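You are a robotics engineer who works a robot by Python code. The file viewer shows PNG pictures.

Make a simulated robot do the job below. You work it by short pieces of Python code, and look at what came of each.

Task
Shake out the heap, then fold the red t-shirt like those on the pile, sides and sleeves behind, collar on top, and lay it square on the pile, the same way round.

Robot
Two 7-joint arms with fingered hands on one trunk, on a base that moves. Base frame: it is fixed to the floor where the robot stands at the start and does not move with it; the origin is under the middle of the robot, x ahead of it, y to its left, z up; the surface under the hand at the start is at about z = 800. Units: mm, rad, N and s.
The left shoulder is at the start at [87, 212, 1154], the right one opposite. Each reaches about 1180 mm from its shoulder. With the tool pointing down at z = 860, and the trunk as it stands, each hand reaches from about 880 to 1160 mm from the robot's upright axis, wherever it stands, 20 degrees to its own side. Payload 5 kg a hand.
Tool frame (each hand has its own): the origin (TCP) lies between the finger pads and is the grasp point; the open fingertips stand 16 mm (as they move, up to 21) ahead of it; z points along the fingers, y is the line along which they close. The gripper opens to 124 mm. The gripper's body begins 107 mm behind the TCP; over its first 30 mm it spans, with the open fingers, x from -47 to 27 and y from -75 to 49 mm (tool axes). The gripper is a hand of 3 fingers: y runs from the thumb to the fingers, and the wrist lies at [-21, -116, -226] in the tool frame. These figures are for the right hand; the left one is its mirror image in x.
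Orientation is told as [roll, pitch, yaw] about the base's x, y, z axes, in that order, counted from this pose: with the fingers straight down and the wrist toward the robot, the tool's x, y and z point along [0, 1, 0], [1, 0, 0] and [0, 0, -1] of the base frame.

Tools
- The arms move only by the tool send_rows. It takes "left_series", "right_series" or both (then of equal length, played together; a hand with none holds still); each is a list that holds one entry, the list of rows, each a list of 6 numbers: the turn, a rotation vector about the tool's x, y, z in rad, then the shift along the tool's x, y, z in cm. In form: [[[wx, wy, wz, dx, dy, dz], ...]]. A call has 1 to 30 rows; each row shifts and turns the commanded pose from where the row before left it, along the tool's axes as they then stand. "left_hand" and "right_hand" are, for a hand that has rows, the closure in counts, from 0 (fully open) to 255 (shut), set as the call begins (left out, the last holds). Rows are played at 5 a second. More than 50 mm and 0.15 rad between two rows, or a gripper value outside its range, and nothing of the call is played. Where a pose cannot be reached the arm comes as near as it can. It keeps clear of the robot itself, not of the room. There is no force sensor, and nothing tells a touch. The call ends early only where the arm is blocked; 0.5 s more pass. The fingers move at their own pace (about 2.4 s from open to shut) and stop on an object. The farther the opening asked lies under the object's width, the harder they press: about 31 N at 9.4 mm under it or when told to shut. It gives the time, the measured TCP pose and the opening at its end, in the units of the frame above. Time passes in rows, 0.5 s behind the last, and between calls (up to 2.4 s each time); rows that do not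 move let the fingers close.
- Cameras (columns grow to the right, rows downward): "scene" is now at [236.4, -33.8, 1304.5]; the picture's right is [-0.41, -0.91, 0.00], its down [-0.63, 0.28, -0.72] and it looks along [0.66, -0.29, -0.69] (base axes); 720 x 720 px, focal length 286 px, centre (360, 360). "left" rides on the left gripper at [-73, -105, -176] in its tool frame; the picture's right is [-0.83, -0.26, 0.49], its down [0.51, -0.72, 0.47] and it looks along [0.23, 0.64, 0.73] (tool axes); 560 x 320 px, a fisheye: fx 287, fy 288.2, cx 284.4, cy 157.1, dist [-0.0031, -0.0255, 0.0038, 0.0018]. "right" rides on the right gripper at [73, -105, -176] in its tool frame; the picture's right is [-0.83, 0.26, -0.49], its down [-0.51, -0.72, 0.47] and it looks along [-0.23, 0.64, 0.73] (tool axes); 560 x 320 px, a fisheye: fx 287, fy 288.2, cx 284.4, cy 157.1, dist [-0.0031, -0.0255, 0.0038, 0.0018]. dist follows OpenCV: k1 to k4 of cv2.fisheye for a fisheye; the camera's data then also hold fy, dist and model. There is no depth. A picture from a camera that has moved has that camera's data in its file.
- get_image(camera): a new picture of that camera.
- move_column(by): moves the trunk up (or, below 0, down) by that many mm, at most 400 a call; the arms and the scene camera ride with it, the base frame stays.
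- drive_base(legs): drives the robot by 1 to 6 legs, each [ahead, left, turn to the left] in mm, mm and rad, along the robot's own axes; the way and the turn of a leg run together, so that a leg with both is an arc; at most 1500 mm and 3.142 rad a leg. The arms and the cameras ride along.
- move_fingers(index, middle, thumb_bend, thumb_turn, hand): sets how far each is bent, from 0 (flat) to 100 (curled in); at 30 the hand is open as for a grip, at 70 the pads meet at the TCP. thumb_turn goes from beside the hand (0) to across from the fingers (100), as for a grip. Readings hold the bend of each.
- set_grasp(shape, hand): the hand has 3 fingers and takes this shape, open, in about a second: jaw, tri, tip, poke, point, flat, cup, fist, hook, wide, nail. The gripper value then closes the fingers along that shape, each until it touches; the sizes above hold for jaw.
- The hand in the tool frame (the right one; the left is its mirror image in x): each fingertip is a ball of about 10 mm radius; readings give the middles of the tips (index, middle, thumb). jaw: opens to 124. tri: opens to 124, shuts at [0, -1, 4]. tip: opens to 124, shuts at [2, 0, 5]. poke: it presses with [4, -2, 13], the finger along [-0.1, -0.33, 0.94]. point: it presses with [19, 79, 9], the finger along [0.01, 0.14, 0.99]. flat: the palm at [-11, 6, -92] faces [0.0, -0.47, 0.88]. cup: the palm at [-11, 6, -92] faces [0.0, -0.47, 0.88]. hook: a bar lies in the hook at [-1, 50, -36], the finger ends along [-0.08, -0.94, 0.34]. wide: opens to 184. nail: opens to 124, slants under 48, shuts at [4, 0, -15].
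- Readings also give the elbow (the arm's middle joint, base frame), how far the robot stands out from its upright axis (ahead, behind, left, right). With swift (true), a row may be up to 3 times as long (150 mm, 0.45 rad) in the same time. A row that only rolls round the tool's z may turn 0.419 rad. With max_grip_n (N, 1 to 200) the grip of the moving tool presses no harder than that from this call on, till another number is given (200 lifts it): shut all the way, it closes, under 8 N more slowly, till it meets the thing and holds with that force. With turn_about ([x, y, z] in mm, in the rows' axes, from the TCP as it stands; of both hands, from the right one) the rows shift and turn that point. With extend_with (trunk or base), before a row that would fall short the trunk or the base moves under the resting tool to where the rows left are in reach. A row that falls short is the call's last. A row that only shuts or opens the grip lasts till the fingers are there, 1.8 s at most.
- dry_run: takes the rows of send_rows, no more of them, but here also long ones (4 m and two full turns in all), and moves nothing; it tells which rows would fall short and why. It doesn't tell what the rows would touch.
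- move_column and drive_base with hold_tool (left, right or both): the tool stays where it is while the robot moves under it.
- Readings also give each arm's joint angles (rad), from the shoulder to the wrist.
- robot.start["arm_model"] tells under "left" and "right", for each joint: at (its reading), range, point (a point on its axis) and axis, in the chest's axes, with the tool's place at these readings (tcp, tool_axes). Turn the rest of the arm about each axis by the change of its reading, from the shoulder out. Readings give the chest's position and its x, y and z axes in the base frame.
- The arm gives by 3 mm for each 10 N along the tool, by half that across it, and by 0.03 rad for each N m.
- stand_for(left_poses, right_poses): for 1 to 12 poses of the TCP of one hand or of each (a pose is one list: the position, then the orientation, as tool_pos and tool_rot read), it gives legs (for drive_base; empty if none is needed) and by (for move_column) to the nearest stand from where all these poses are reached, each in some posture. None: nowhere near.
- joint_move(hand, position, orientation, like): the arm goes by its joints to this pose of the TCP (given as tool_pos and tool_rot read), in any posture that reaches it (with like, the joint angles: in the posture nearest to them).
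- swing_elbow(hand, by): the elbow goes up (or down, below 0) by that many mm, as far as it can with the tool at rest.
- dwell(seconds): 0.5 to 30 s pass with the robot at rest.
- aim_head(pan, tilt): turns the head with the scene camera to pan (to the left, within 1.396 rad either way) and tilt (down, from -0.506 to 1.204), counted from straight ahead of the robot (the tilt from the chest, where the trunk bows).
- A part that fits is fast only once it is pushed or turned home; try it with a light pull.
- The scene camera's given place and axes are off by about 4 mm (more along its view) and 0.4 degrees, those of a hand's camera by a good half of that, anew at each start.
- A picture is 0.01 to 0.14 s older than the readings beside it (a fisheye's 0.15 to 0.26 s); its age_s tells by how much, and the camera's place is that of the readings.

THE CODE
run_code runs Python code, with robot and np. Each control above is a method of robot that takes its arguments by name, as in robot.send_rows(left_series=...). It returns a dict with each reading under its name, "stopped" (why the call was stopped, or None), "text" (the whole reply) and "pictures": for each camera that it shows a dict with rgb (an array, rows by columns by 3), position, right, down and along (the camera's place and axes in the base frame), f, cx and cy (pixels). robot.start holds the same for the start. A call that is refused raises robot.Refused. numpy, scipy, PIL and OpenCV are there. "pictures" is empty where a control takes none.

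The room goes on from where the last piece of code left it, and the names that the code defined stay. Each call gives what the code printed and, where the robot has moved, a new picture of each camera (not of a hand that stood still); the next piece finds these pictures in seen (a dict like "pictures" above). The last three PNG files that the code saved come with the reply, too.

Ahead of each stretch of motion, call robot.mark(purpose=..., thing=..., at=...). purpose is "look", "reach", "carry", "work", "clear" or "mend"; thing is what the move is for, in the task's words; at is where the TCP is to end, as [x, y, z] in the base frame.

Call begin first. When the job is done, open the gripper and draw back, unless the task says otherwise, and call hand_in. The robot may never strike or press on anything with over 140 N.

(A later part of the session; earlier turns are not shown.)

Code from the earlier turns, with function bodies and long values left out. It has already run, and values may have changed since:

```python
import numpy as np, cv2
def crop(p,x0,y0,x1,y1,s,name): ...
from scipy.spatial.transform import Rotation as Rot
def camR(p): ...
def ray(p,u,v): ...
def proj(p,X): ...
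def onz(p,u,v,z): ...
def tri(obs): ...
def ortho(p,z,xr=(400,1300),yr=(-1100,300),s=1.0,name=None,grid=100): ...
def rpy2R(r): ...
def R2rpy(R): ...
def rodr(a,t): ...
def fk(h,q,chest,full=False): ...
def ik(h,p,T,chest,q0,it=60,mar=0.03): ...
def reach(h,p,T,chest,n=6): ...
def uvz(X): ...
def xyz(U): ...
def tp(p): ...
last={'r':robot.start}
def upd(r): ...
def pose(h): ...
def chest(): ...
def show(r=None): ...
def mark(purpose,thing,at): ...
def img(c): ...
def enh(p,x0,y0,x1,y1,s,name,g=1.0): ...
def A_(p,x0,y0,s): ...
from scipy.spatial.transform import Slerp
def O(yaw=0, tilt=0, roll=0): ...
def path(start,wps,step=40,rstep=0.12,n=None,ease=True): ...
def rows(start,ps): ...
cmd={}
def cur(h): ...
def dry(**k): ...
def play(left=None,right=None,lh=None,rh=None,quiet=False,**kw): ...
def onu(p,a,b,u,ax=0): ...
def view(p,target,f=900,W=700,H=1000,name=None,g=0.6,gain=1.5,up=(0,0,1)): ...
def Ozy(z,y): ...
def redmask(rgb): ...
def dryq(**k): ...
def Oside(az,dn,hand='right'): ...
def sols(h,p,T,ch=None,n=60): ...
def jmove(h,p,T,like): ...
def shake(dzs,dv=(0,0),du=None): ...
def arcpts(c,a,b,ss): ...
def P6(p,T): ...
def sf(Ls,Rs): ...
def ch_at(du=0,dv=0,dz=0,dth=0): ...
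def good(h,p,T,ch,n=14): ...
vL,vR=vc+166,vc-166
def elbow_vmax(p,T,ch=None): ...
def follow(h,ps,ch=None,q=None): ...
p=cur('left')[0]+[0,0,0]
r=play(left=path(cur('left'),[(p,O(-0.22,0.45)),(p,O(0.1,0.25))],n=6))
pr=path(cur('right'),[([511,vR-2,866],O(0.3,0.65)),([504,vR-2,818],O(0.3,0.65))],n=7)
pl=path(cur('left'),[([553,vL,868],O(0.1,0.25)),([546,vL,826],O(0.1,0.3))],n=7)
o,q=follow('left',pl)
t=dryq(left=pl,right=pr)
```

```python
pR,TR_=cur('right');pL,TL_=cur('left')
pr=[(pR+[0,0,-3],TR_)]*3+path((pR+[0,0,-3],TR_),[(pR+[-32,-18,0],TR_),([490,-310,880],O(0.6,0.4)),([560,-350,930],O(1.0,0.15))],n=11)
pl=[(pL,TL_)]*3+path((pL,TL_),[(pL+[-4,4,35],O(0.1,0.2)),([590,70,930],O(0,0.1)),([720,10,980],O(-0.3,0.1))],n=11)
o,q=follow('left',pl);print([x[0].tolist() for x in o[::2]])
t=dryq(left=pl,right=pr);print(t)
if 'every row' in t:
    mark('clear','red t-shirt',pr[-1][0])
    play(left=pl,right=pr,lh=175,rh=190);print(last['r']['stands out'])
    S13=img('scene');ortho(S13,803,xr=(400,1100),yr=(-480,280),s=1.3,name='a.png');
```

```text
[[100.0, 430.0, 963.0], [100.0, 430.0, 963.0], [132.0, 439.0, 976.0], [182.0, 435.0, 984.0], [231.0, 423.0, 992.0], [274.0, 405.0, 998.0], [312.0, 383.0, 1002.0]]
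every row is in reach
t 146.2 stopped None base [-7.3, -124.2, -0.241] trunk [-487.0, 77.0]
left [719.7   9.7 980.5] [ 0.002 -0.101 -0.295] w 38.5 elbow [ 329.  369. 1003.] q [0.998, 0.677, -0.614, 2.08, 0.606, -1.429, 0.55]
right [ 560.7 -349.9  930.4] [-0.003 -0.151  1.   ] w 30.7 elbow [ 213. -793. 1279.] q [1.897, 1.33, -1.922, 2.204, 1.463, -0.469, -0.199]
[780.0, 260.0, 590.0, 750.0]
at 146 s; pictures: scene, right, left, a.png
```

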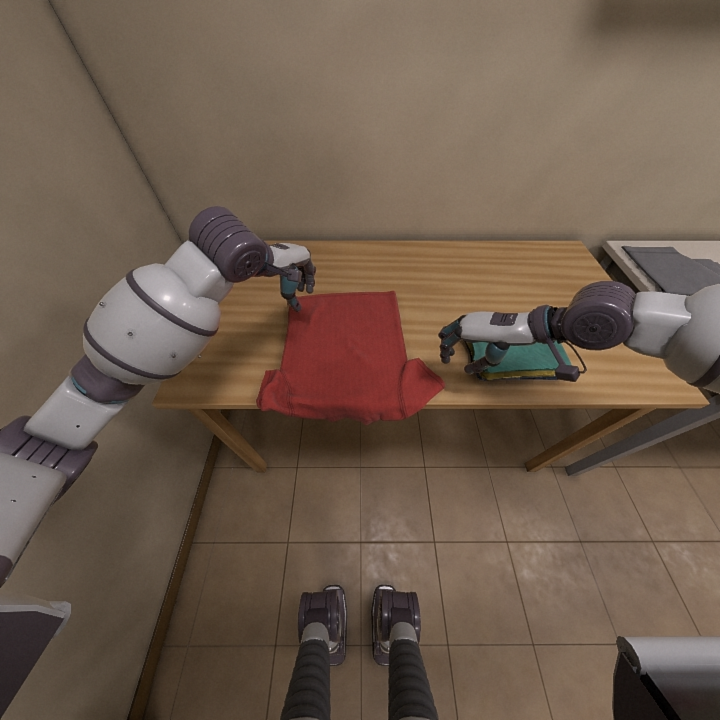

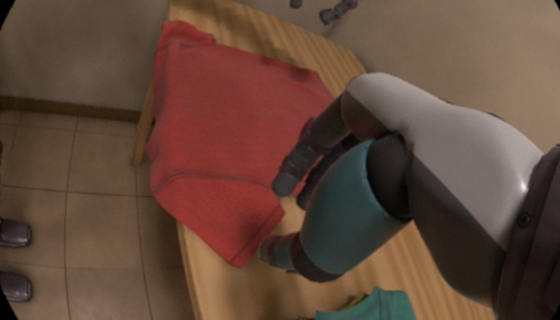

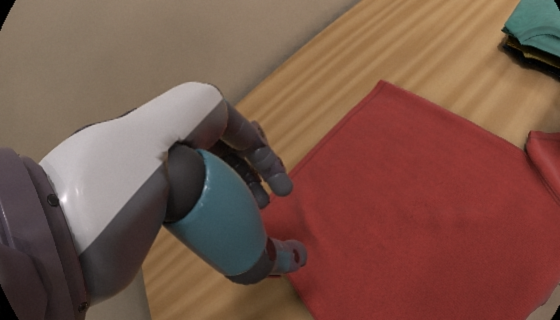

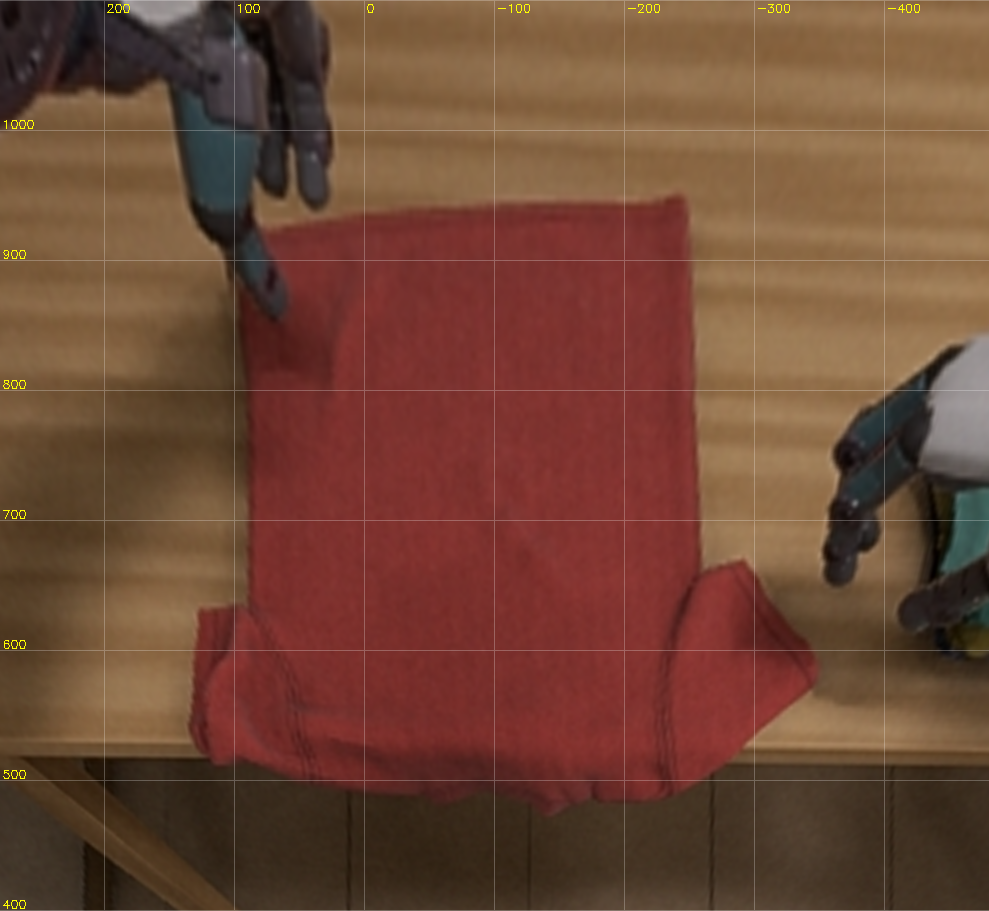

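```python
S13=img('scene');L11=img('left');R14=img('right')
ortho(S13,803,xr=(440,980),yr=(-380,180),s=1.8,name='a.png',grid=50);
ortho(L11,803,xr=(440,980),yr=(-380,180),s=1.8,name='b.png',grid=50);
ortho(R14,803,xr=(440,980),yr=(-380,180),s=1.8,name='c.png',grid=50);
```

```text
at 146 s; pictures: a.png, b.png, c.png
```

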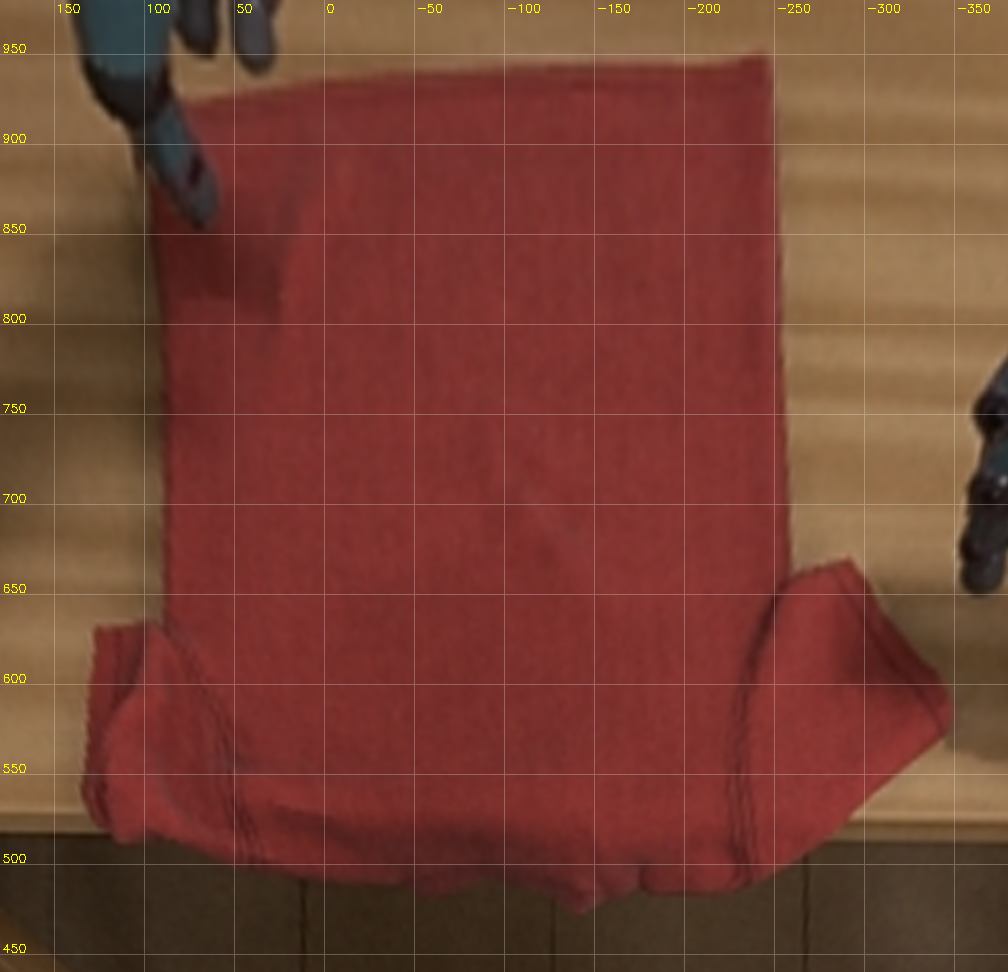

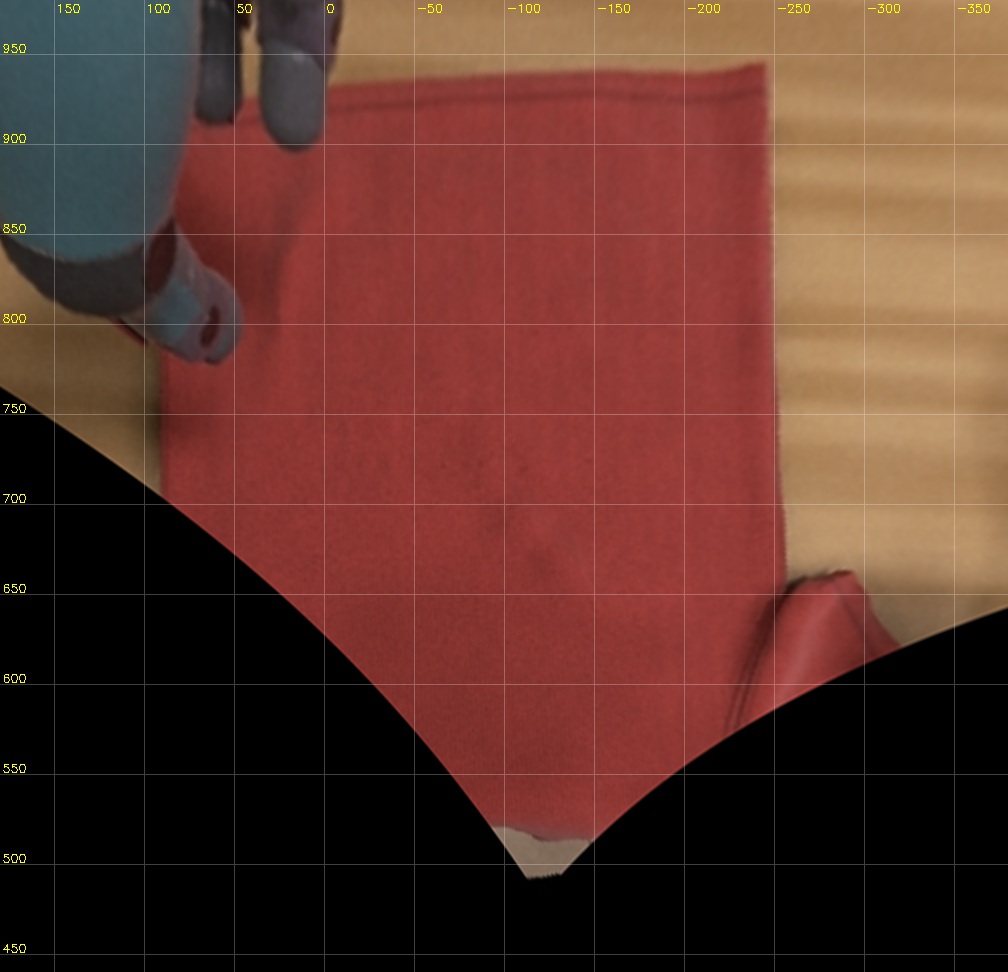

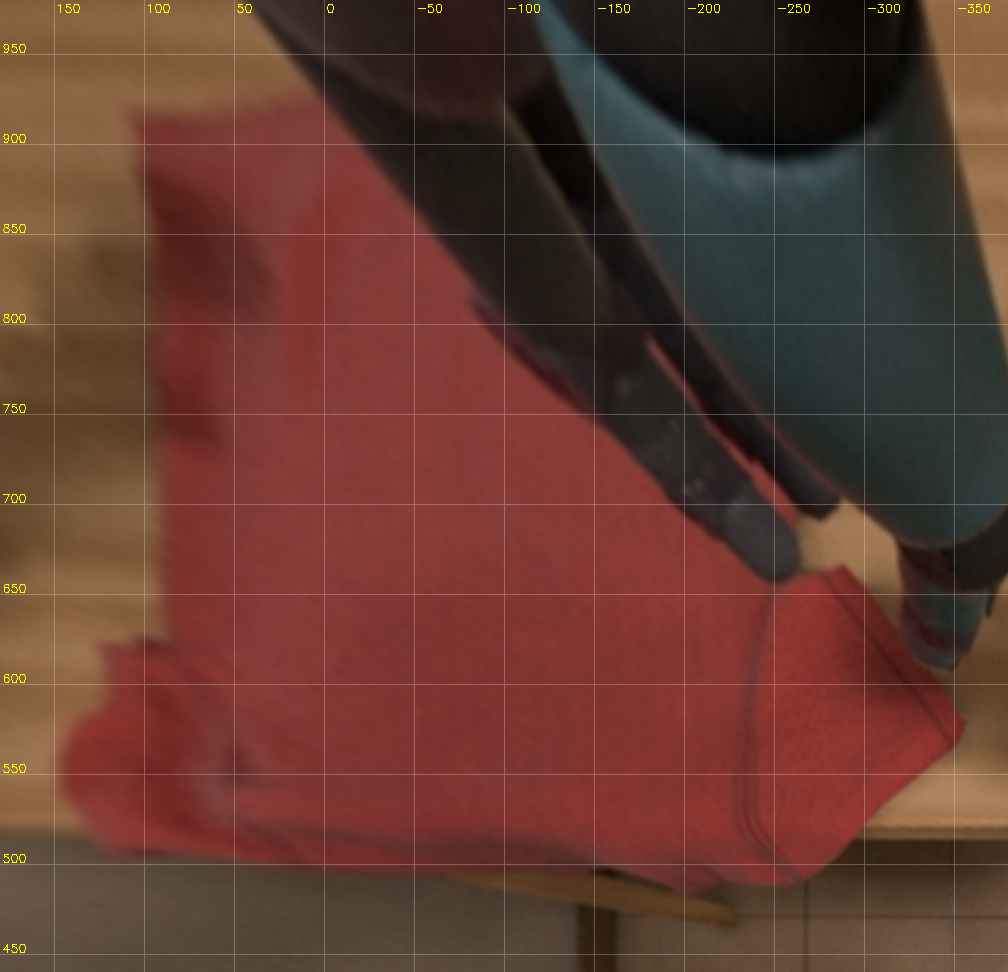

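```python
mark('reach','red t-shirt right side',[920,-232,816])
r=upd(robot.drive_base(legs=[[60,-80,0]],hold_tool='right'));cmd.clear();show()
print(uvz(np.r_[last['r']['robot x, y, heading'][:2],0]))
S14=img('scene');ortho(S14,803,xr=(440,980),yr=(-380,180),s=1.8,name='a.png',grid=50);
```

```text
t 149.0 stopped None base [30.3, -212.1, -0.246] trunk [-487.0, 76.0]
left [779.1 -71.7 980.6] [ 0.    -0.101 -0.295] w 38.5 elbow [ 389.  288. 1003.] q [0.998, 0.677, -0.614, 2.08, 0.606, -1.429, 0.55]
right [ 560.  -350.7  929.9] [ 0.002 -0.148  0.998] w 30.7 elbow [ 300. -864. 1259.] q [1.78, 1.262, -1.85, 2.384, 0.983, -0.539, 0.316]
[  78.59904887 -199.31555262    0.        ]
at 149 s; pictures: scene, left, a.png
```

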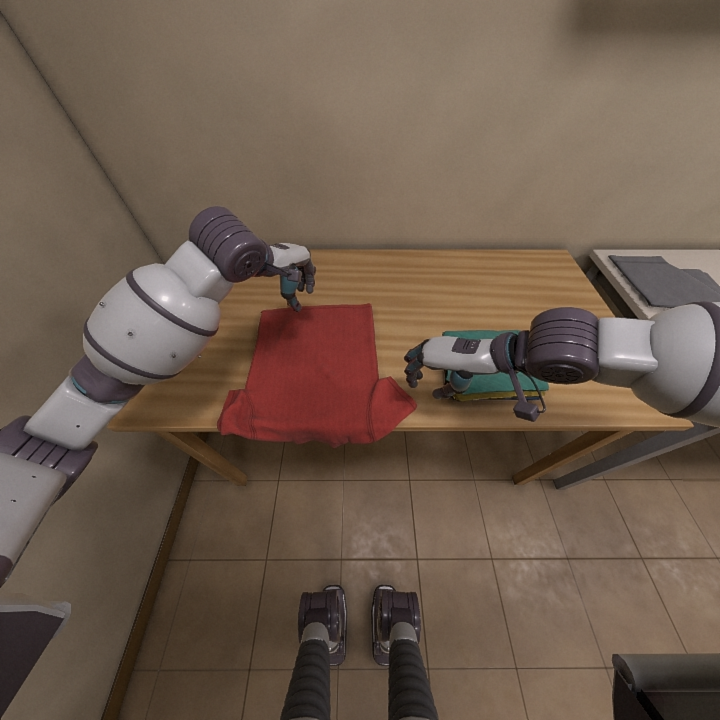

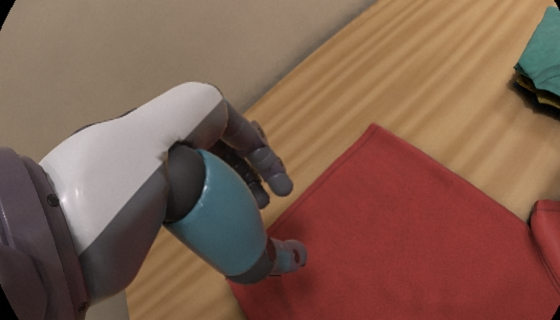

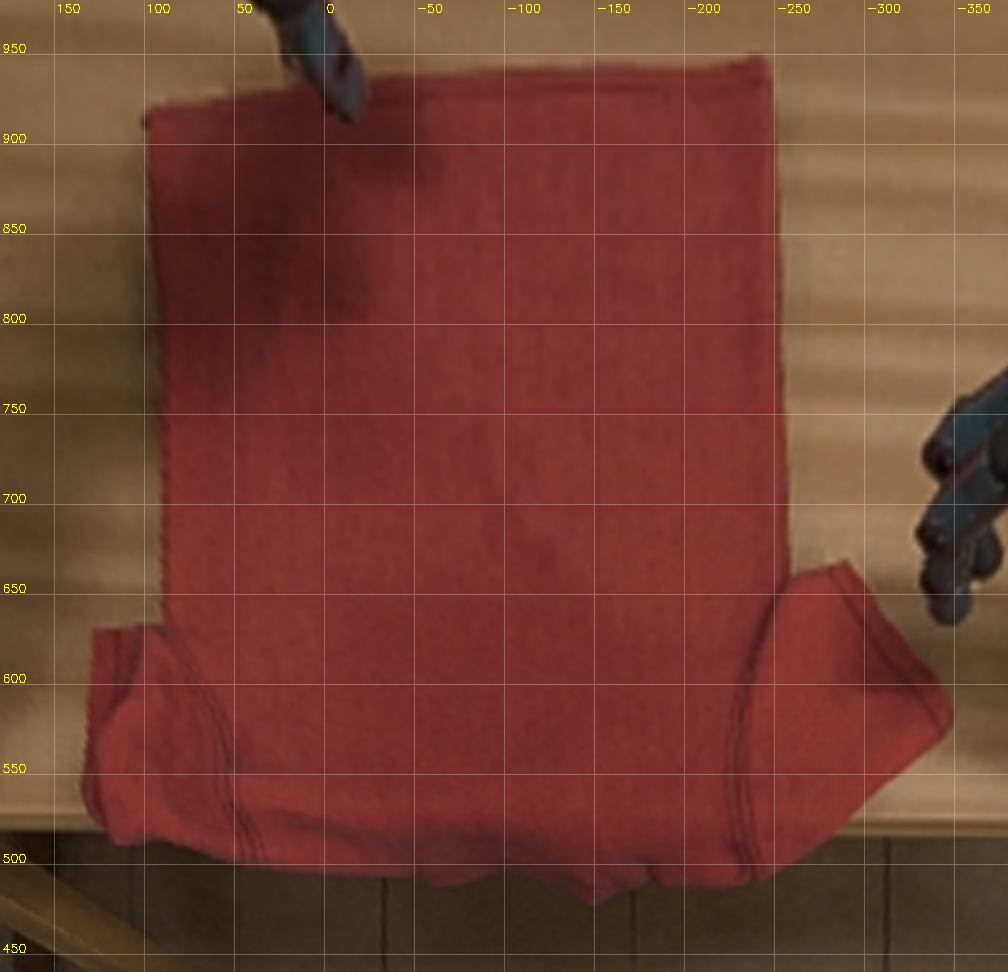

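```python
YA=0.055
gL=np.array([910,-233,816.]);TLg=O(-np.pi/2+YA,0)
gR=np.array([597,-320,816.]);TRg=O(np.pi/2+YA,0)
pl=path(cur('left'),[([890,-205,900],O(-1.3,0)),(gL+[0,0,22],TLg)],n=11);pl+=path(pl[-1],[(gL,TLg)],n=3)
pr=path(cur('right'),[([592,-324,880],O(1.45,0)),(gR+[0,0,22],TRg)],n=11);pr+=path(pr[-1],[(gR,TRg)],n=3)
def foldarc(p0,p1,h,T0,T1,n,lift=0.0):
    th=np.arange(1,n+1)/n;th=(th-0.25*np.sin(2*np.pi*th)/(2*np.pi))*np.pi
    s=(1-np.cos(th))/2;sl=Slerp([0,1],Rot.from_matrix([T0,T1]))
    return [(p0+(p1-p0)*a+np.array([0,0,h*np.sin(t)]),R) for a,t,R in zip(s,th,sl(np.clip(th/np.pi,0,1)).as_matrix())]
eL=np.array([903,-128,828.]);eR=np.array([583,-68,832.])
fl=foldarc(gL+[0,12,0],eL,42,TLg,O(-np.pi/2+YA,0.35),14);fr=foldarc(gR+[0,12,0],eR,95,TRg,O(np.pi/2+YA,-0.35),14)
t=dryq(left=pl+fl,right=pr+fr);print(t,max(elbow_vmax(*x) for x in pl))
if 'every row' in t:
    mark('reach','red t-shirt right side',gL)
    play(left=pl,right=pr,lh=198,rh=193)
    print(last['r']['left_fingertips'],last['r']['right_fingertips'])
```

```text
every row is in reach 366.18533644721776
t 152.4 stopped None base [30.3, -212.3, -0.246] trunk [-487.0, 76.0]
left [ 910.2 -233.2  819.3] [ 0.005  0.003 -1.518] w 28.1 elbow [ 532.   87. 1040.] q [1.316, 0.234, -0.848, 1.018, 1.316, -1.288, -1.045]
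right [ 596.6 -320.2  816.4] [-0.002 -0.002  1.621] w 30.3 elbow [ 431. -786. 1232.] q [1.772, 0.935, -1.953, 2.005, 1.728, -0.618, -0.799]
[[-8.4, 24.7, 5.0], [16.0, 23.6, 4.8], [-0.3, -24.3, 5.2]] [[8.9, 23.6, 5.5], [-16.1, 23.6, 3.8], [0.2, -25.8, 4.3]]
at 152 s; pictures: scene, right, left
```

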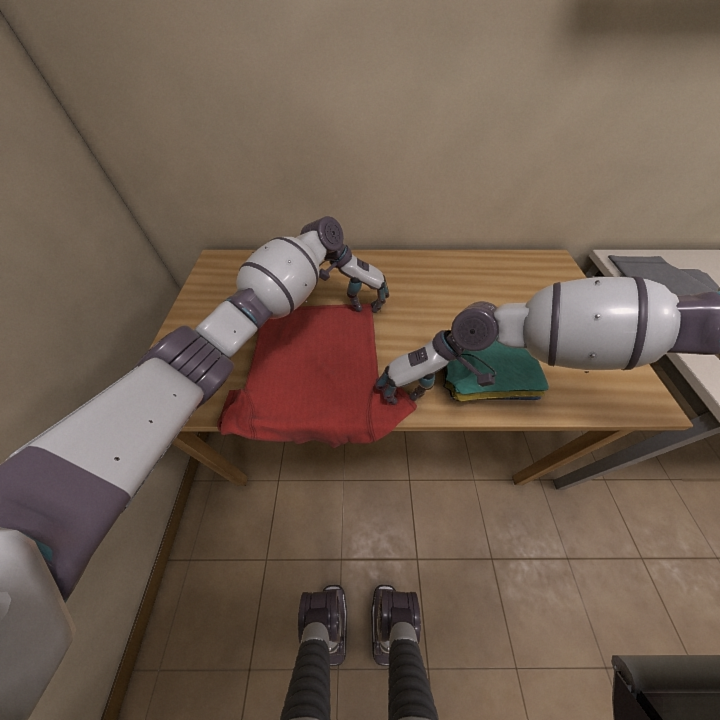

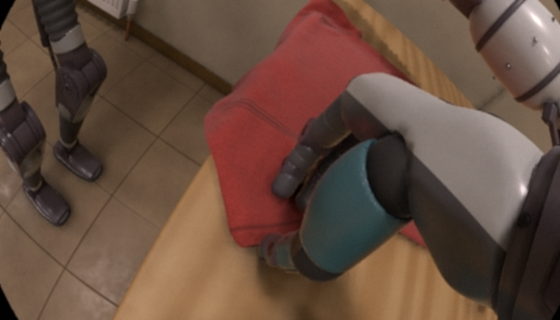

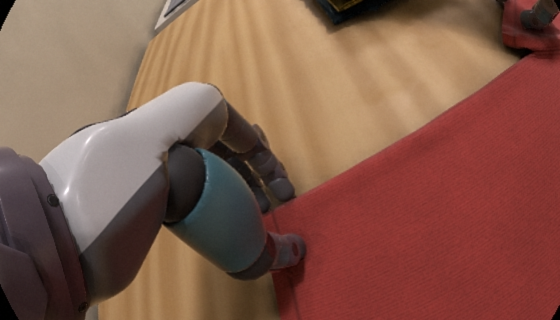

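```python
gR=np.array([597,-320,813.]);gL=np.array([910,-233,817.])
play(right=[(gR,TRg)],left=[(gL,TLg)])
L12=img('left');R15=img('right')
enh(L12,220,140,380,300,5,'a.png',0.6);enh(R15,190,130,370,310,5,'b.png',0.6)
```

```text
t 153.1 stopped None base [30.3, -212.3, -0.246] trunk [-487.0, 76.0]
left [ 909.6 -233.   819.4] [ 0.005  0.003 -1.518] w 27.8 elbow [ 532.   88. 1040.] q [1.314, 0.236, -0.848, 1.021, 1.316, -1.288, -1.044]
right [ 596.6 -319.8  816. ] [-0.002 -0.005  1.622] w 30.3 elbow [ 430. -786. 1231.] q [1.768, 0.935, -1.95, 2.002, 1.733, -0.616, -0.806]
at 153 s; pictures: scene, a.png, b.png
```

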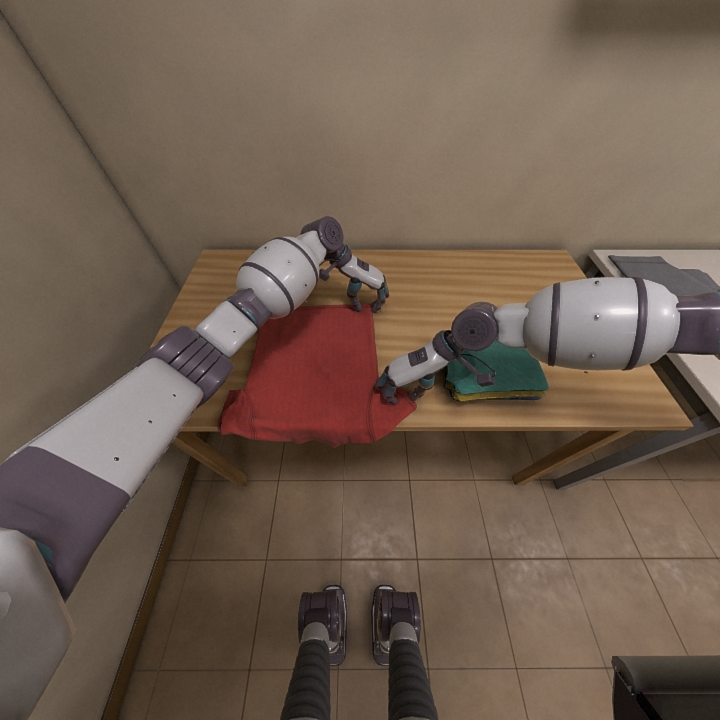

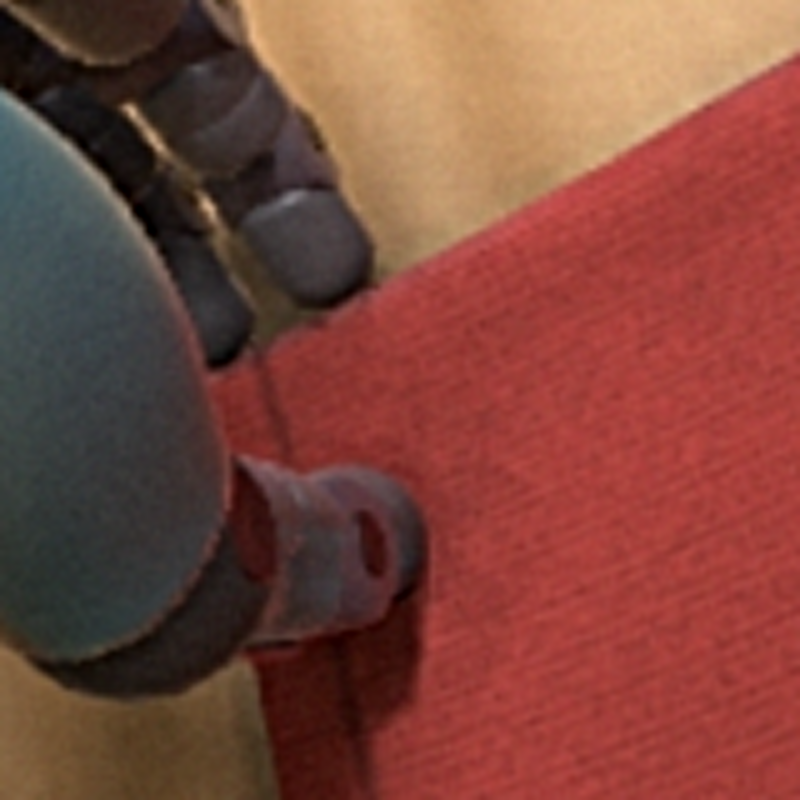

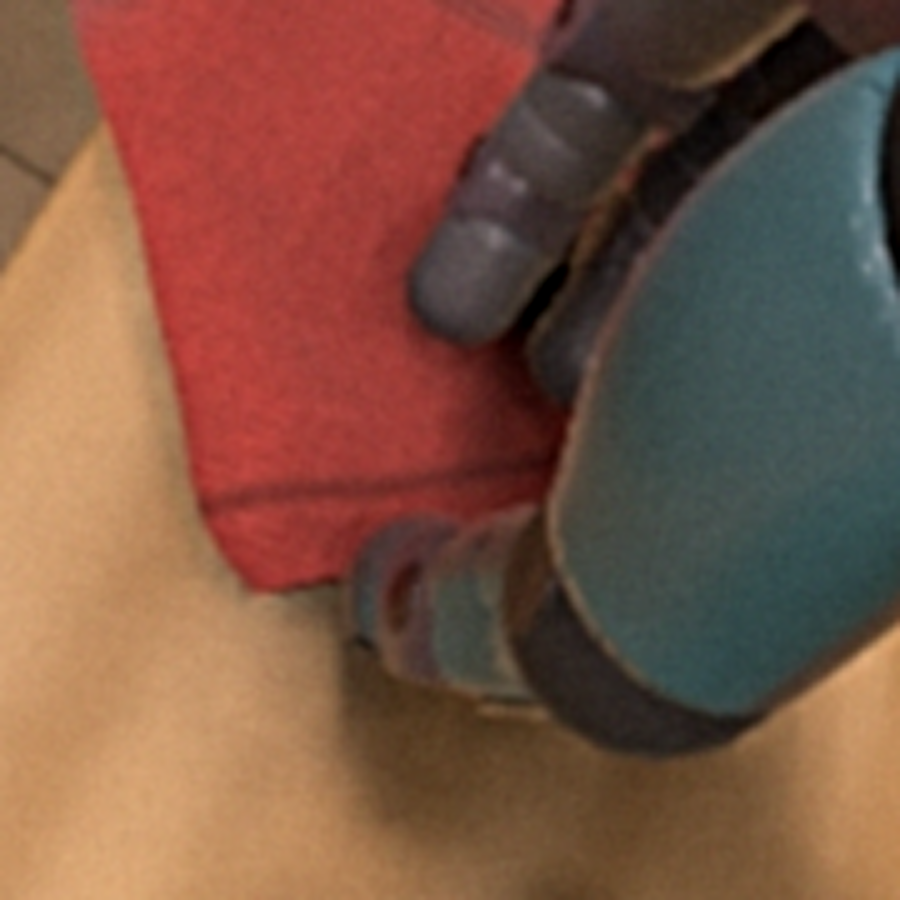

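```python
mark('work','red t-shirt right side',eR)
cL=gL+[0,10,1];cR=gR+[0,10,1]
pl=path(cur('left'),[(cL,TLg)],n=4,ease=False);pr=path(cur('right'),[(cR,TRg)],n=4,ease=False)
play(left=pl+[pl[-1]]*4,right=pr+[pr[-1]]*4,lh=255,rh=255)
print(last['r']['left_fingertips'],last['r']['right_fingertips'])
fl=foldarc(cL+[0,0,2],eL,42,TLg,O(-np.pi/2+YA,0.35),16);fr=foldarc(cR+[0,0,2],eR,95,TRg,O(np.pi/2+YA,-0.35),16)
if last['r']['left_width']<9 and last['r']['right_width']<9:
    play(left=fl[:7],right=fr[:7])
```

```text
t 155.2 stopped None base [30.3, -212.3, -0.246] trunk [-487.0, 76.0]
left [ 909.9 -224.4  820.2] [ 0.005 -0.    -1.52 ] w 0.0 elbow [ 530.   93. 1039.] q [1.311, 0.248, -0.841, 1.03, 1.323, -1.293, -1.052]
right [ 596.5 -310.3  816. ] [-0.002 -0.002  1.621] w 0.0 elbow [ 436. -780. 1230.] q [1.768, 0.916, -1.95, 2.005, 1.709, -0.614, -0.77]
[[-9.1, 5.2, 6.2], [12.2, 4.2, 6.3], [-0.8, -13.2, 4.9]] [[9.1, 4.8, 6.1], [-14.8, 1.8, 4.3], [0.1, -10.7, 2.9]]
t 157.6 stopped None base [30.4, -212.2, -0.246] trunk [-487.0, 76.0]
left [ 906.9 -186.3  864. ] [ 0.002 -0.145 -1.517] w 0.0 elbow [ 515.  137. 1035.] q [1.278, 0.337, -0.75, 1.119, 1.456, -1.314, -1.096]
right [ 591.7 -217.6  914.5] [-0.005  0.148  1.627] w 0.0 elbow [ 514. -705. 1296.] q [1.97, 0.703, -1.941, 2.101, 1.546, -0.775, -0.297]
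at 158 s; pictures: scene, right, left
```

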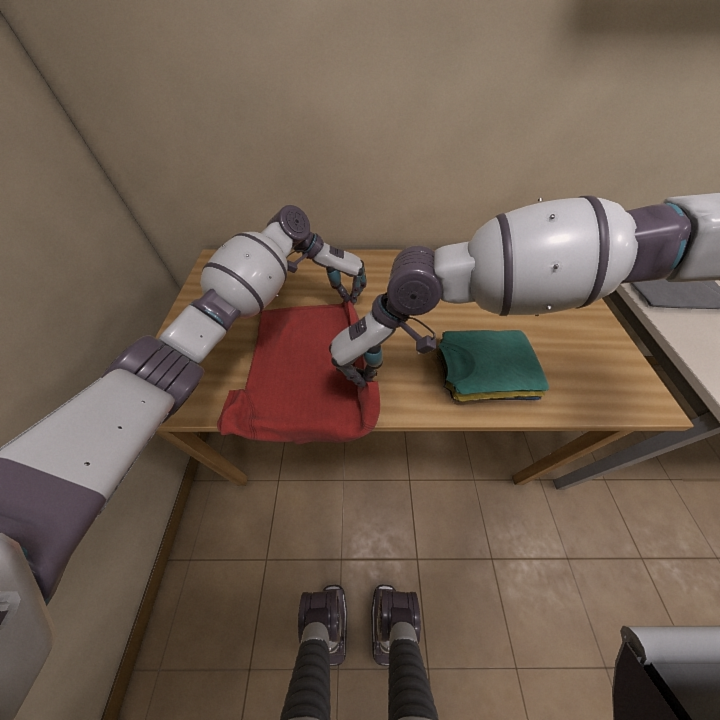

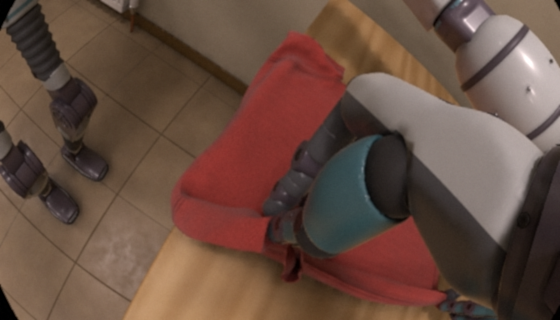

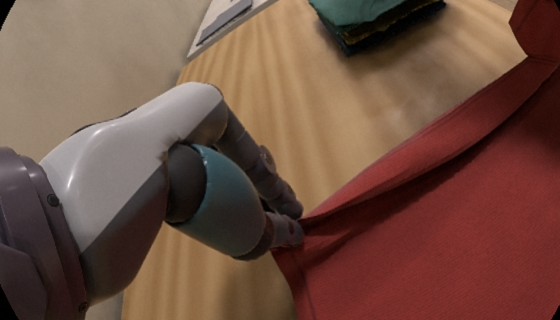

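```python
mark('work','red t-shirt right side',eR)
play(left=fl[7:],right=fr[7:])
S15=img('scene');L13=img('left');R16=img('right')
ortho(S15,806,xr=(440,980),yr=(-380,180),s=1.8,name='a.png',grid=50);
ortho(L13,806,xr=(440,980),yr=(-380,180),s=1.8,name='b.png',grid=50);
ortho(R16,806,xr=(440,980),yr=(-380,180),s=1.8,name='c.png',grid=50);
```

```text
t 160.0 stopped None base [30.3, -212.3, -0.246] trunk [-487.0, 76.0]
left [ 902.7 -127.9  827.9] [-0.004 -0.344 -1.518] w 0.0 elbow [ 484.  160. 1007.] q [1.18, 0.379, -0.613, 1.028, 1.628, -1.325, -1.339]
right [583.  -67.9 831.7] [0.    0.346 1.627] w 0.0 elbow [ 600. -505. 1261.] q [1.894, 0.243, -1.993, 1.852, 1.388, -0.869, 0.021]
at 160 s; pictures: scene, right, left, a.png, b.png, c.png
```

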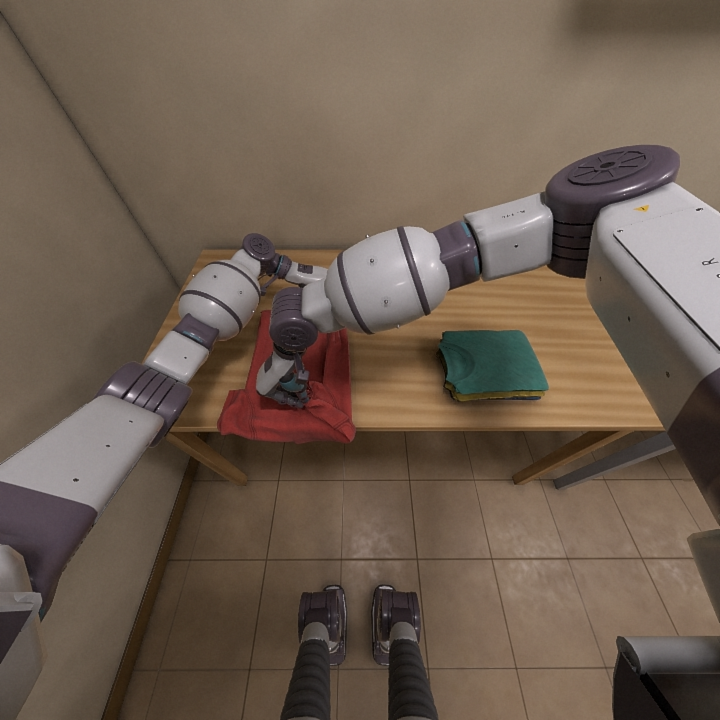

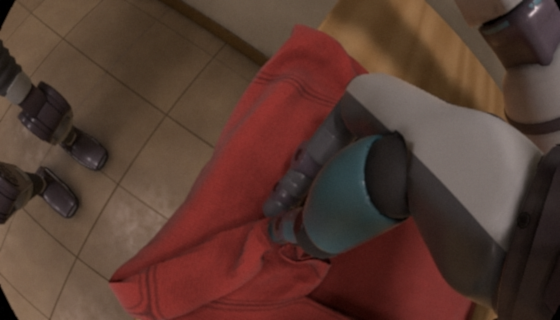

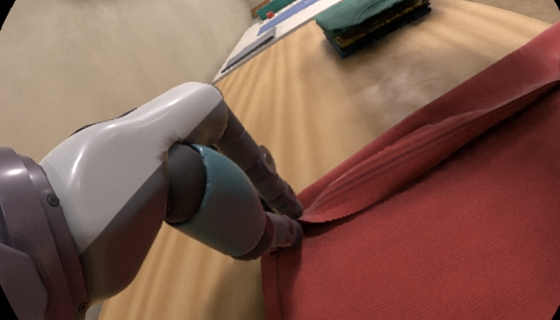

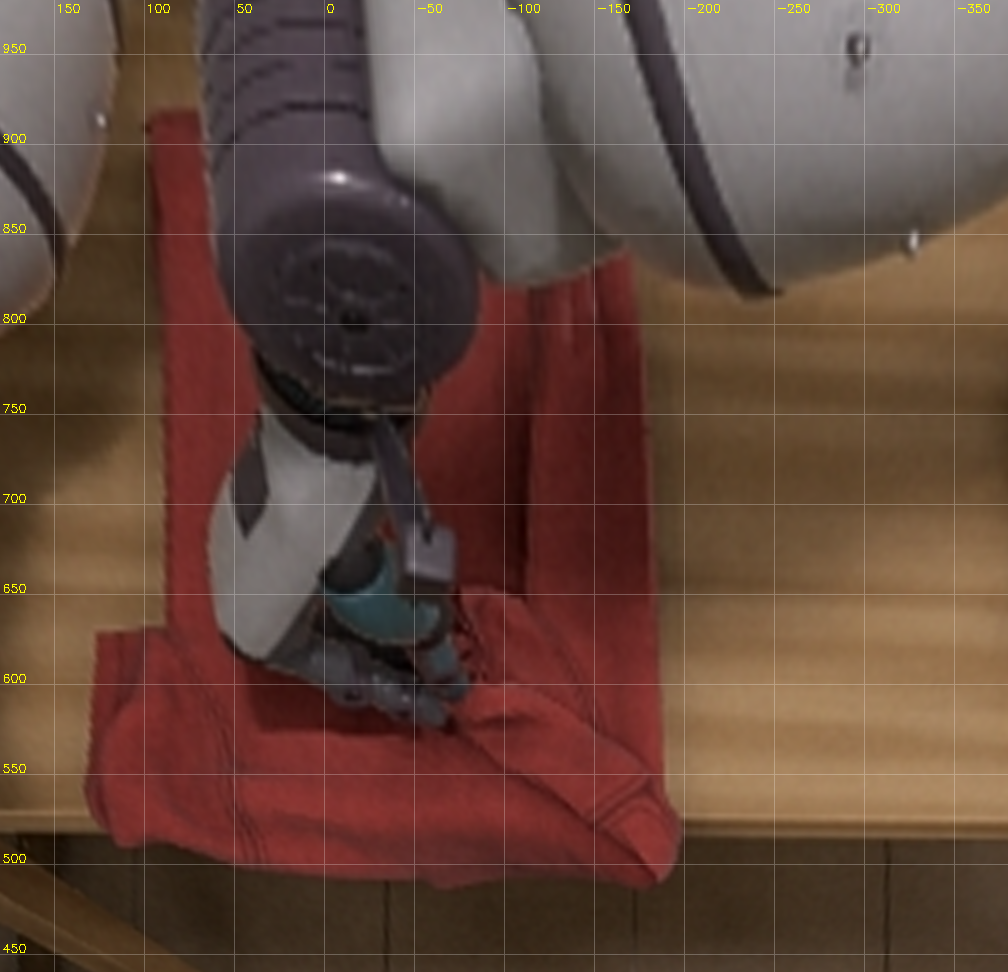

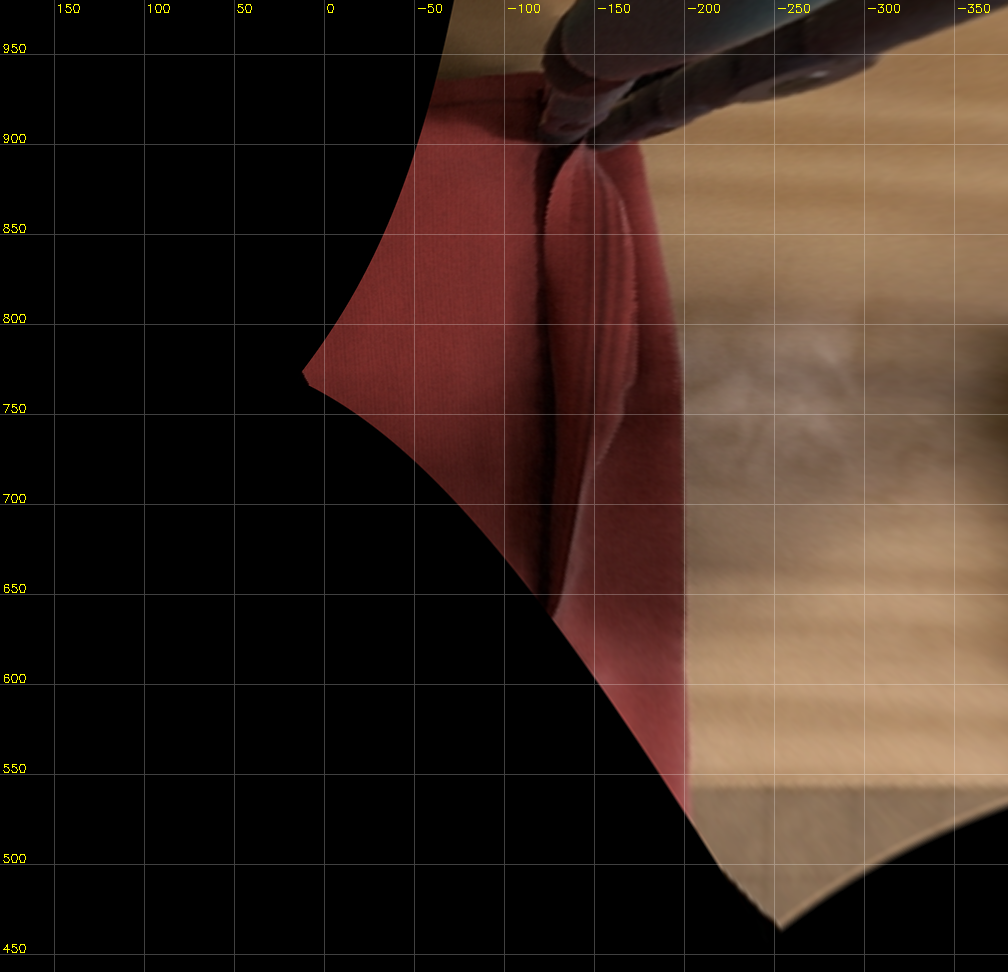

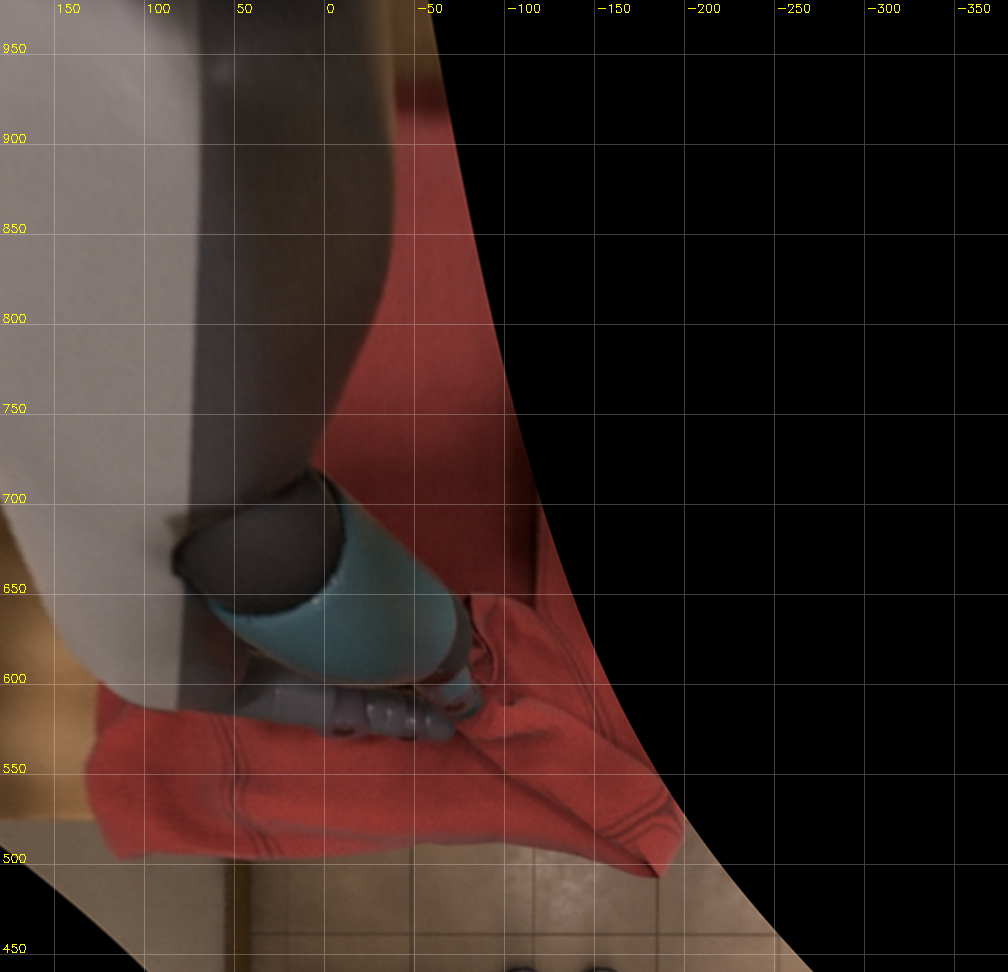

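```python
pL,TL_=cur('left');pR,TR_=cur('right')
rl=[(pL+[0,1,1],TL_),(pL+[0,4,3],TL_),(pL+[0,8,6],TL_)];rr=[(pR+[0,1,1],TR_),(pR+[0,4,3],TR_),(pR+[0,8,6],TR_)]
pl=rl+path(rl[-1],[(pL+[0,25,45],TL_),([850,60,930],O(-1.4,0.15)),([680,150,930],O(-1.3,0.05)),([590,140,900],O(-1.3,0.0))],n=17)
pr=rr+path(rr[-1],[(pR+[0,15,45],TR_),([620,-110,940],O(1.45,-0.1)),([740,-90,950],O(1.35,0.05)),([840,20,920],O(1.3,0.05))],n=17)
t=dryq(left=pl,right=pr);print(t,[elbow_vmax(*x).round() for x in pl[::2]])
o,q=follow('left',pl);print([x[0].tolist() for x in o[::3]],o[-1])
if 'every row' in t:
    mark('reach','red t-shirt left side',pl[-1][0])
    play(left=pl,right=pr,lh=196,rh=196);print(last['r']['stands out'])
    S16=img('scene');L14=img('left');R17=img('right')
    ortho(S16,806,xr=(440,980),yr=(-330,230),s=1.8,name='a.png',grid=50);
    ortho(L14,806,xr=(460,720),yr=(-20,240),s=3.5,name='b.png',grid=20);
```

```text
every row is in reach [np.float64(231.0), np.float64(236.0), np.float64(260.0), np.float64(295.0), np.float64(339.0), np.float64(376.0), np.float64(417.0), np.float64(450.0), np.float64(467.0), np.float64(475.0)]
[[483.0, 161.0, 1006.0], [483.0, 176.0, 1015.0], [471.0, 223.0, 1033.0], [430.0, 292.0, 1051.0], [356.0, 360.0, 1061.0], [261.0, 423.0, 1096.0], [202.0, 455.0, 1141.0]] (array([ 188.,  462., 1157.]), np.float64(0.0))
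t 167.5 stopped None base [30.3, -212.2, -0.246] trunk [-487.0, 76.0]
left [589.9 140.5 900.8] [ 0.     0.004 -1.3  ] w 29.2 elbow [ 191.  465. 1164.] q [0.483, 1.3, -0.326, 2.056, 1.712, -1.059, -0.874]
right [839.6  21.  920.5] [-0.002 -0.049  1.302] w 30.3 elbow [ 603. -477. 1235.] q [1.826, 0.19, -1.735, 1.297, 1.696, -0.682, -0.297]
[810.0, 260.0, 760.0, 350.0]
at 168 s; pictures: scene, right, left, a.png, b.png
```

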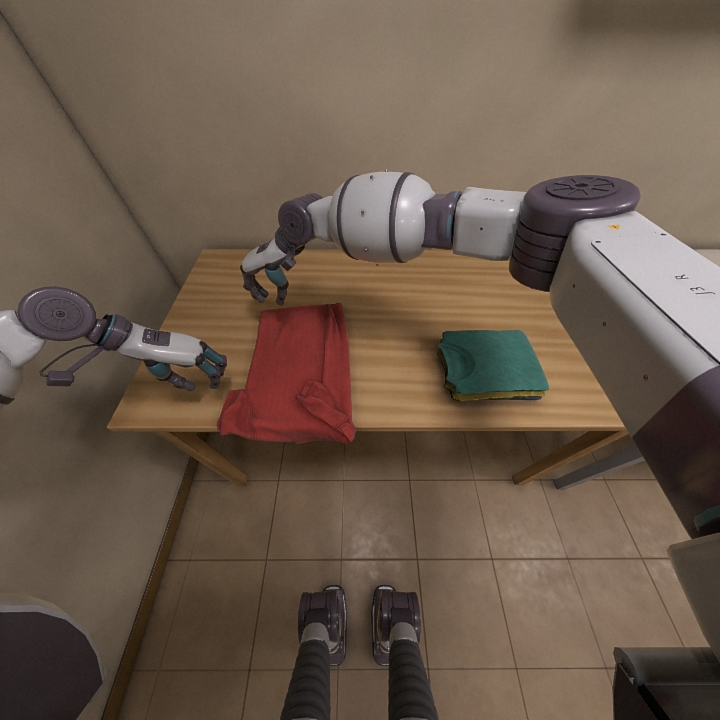

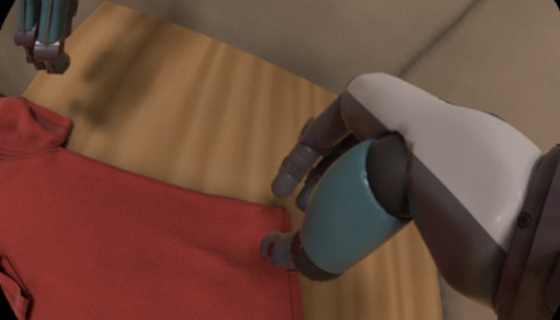

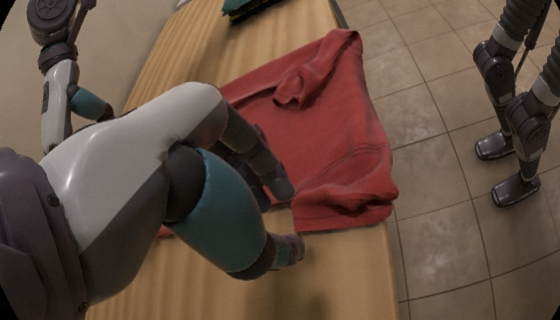

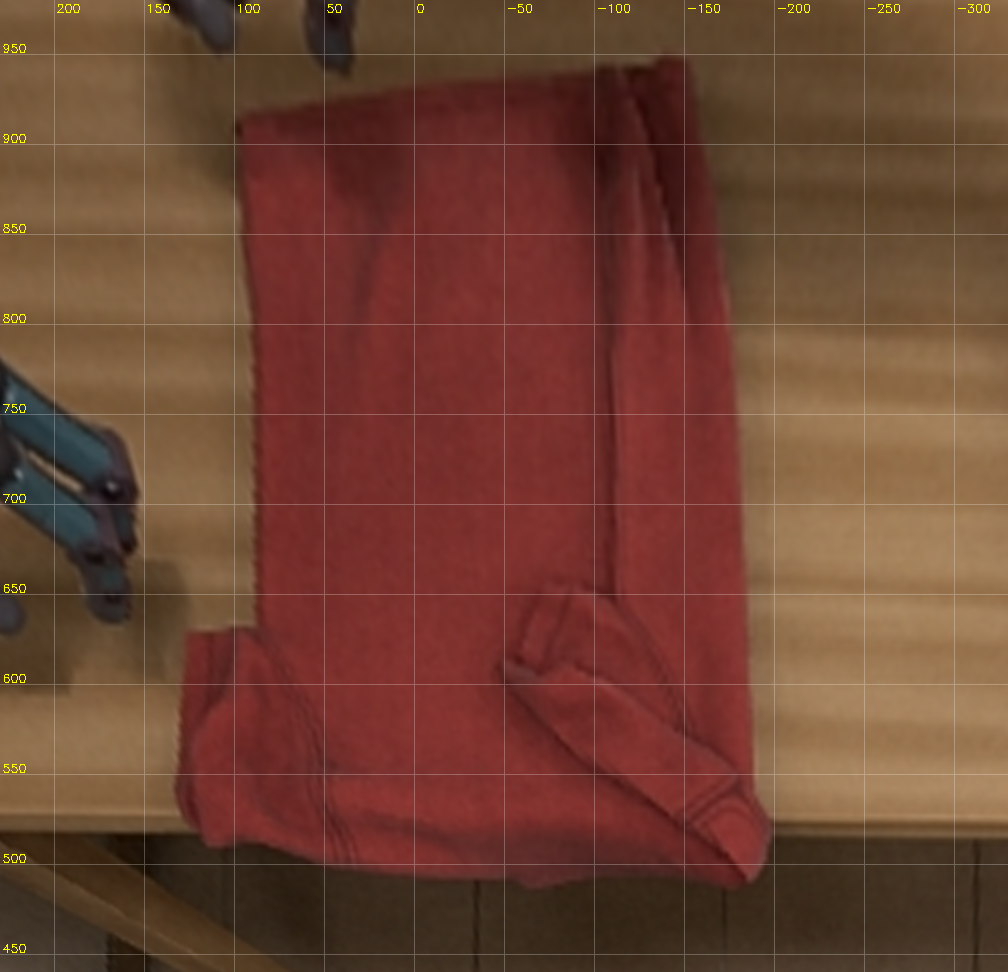

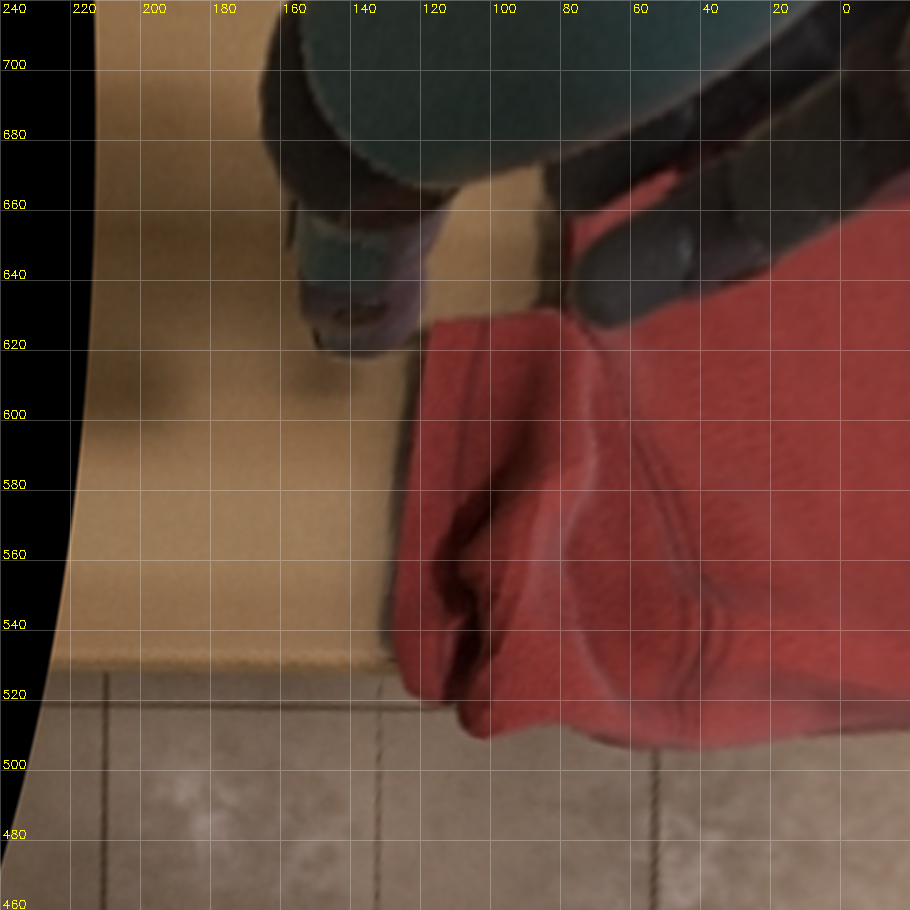

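```python
S16=img('scene');L14=img('left');R17=img('right')
Va=view(L14,[575,105,810],f=1500,W=900,H=700,name='a.png',gain=1.7)
Vb=view(S16,[575,105,810],f=4000,W=900,H=800,name='b.png',gain=1.6)
ortho(R17,804,xr=(500,980),yr=(-230,200),s=2,name='c.png',grid=50);
```

```text
at 168 s; pictures: a.png, b.png, c.png
```

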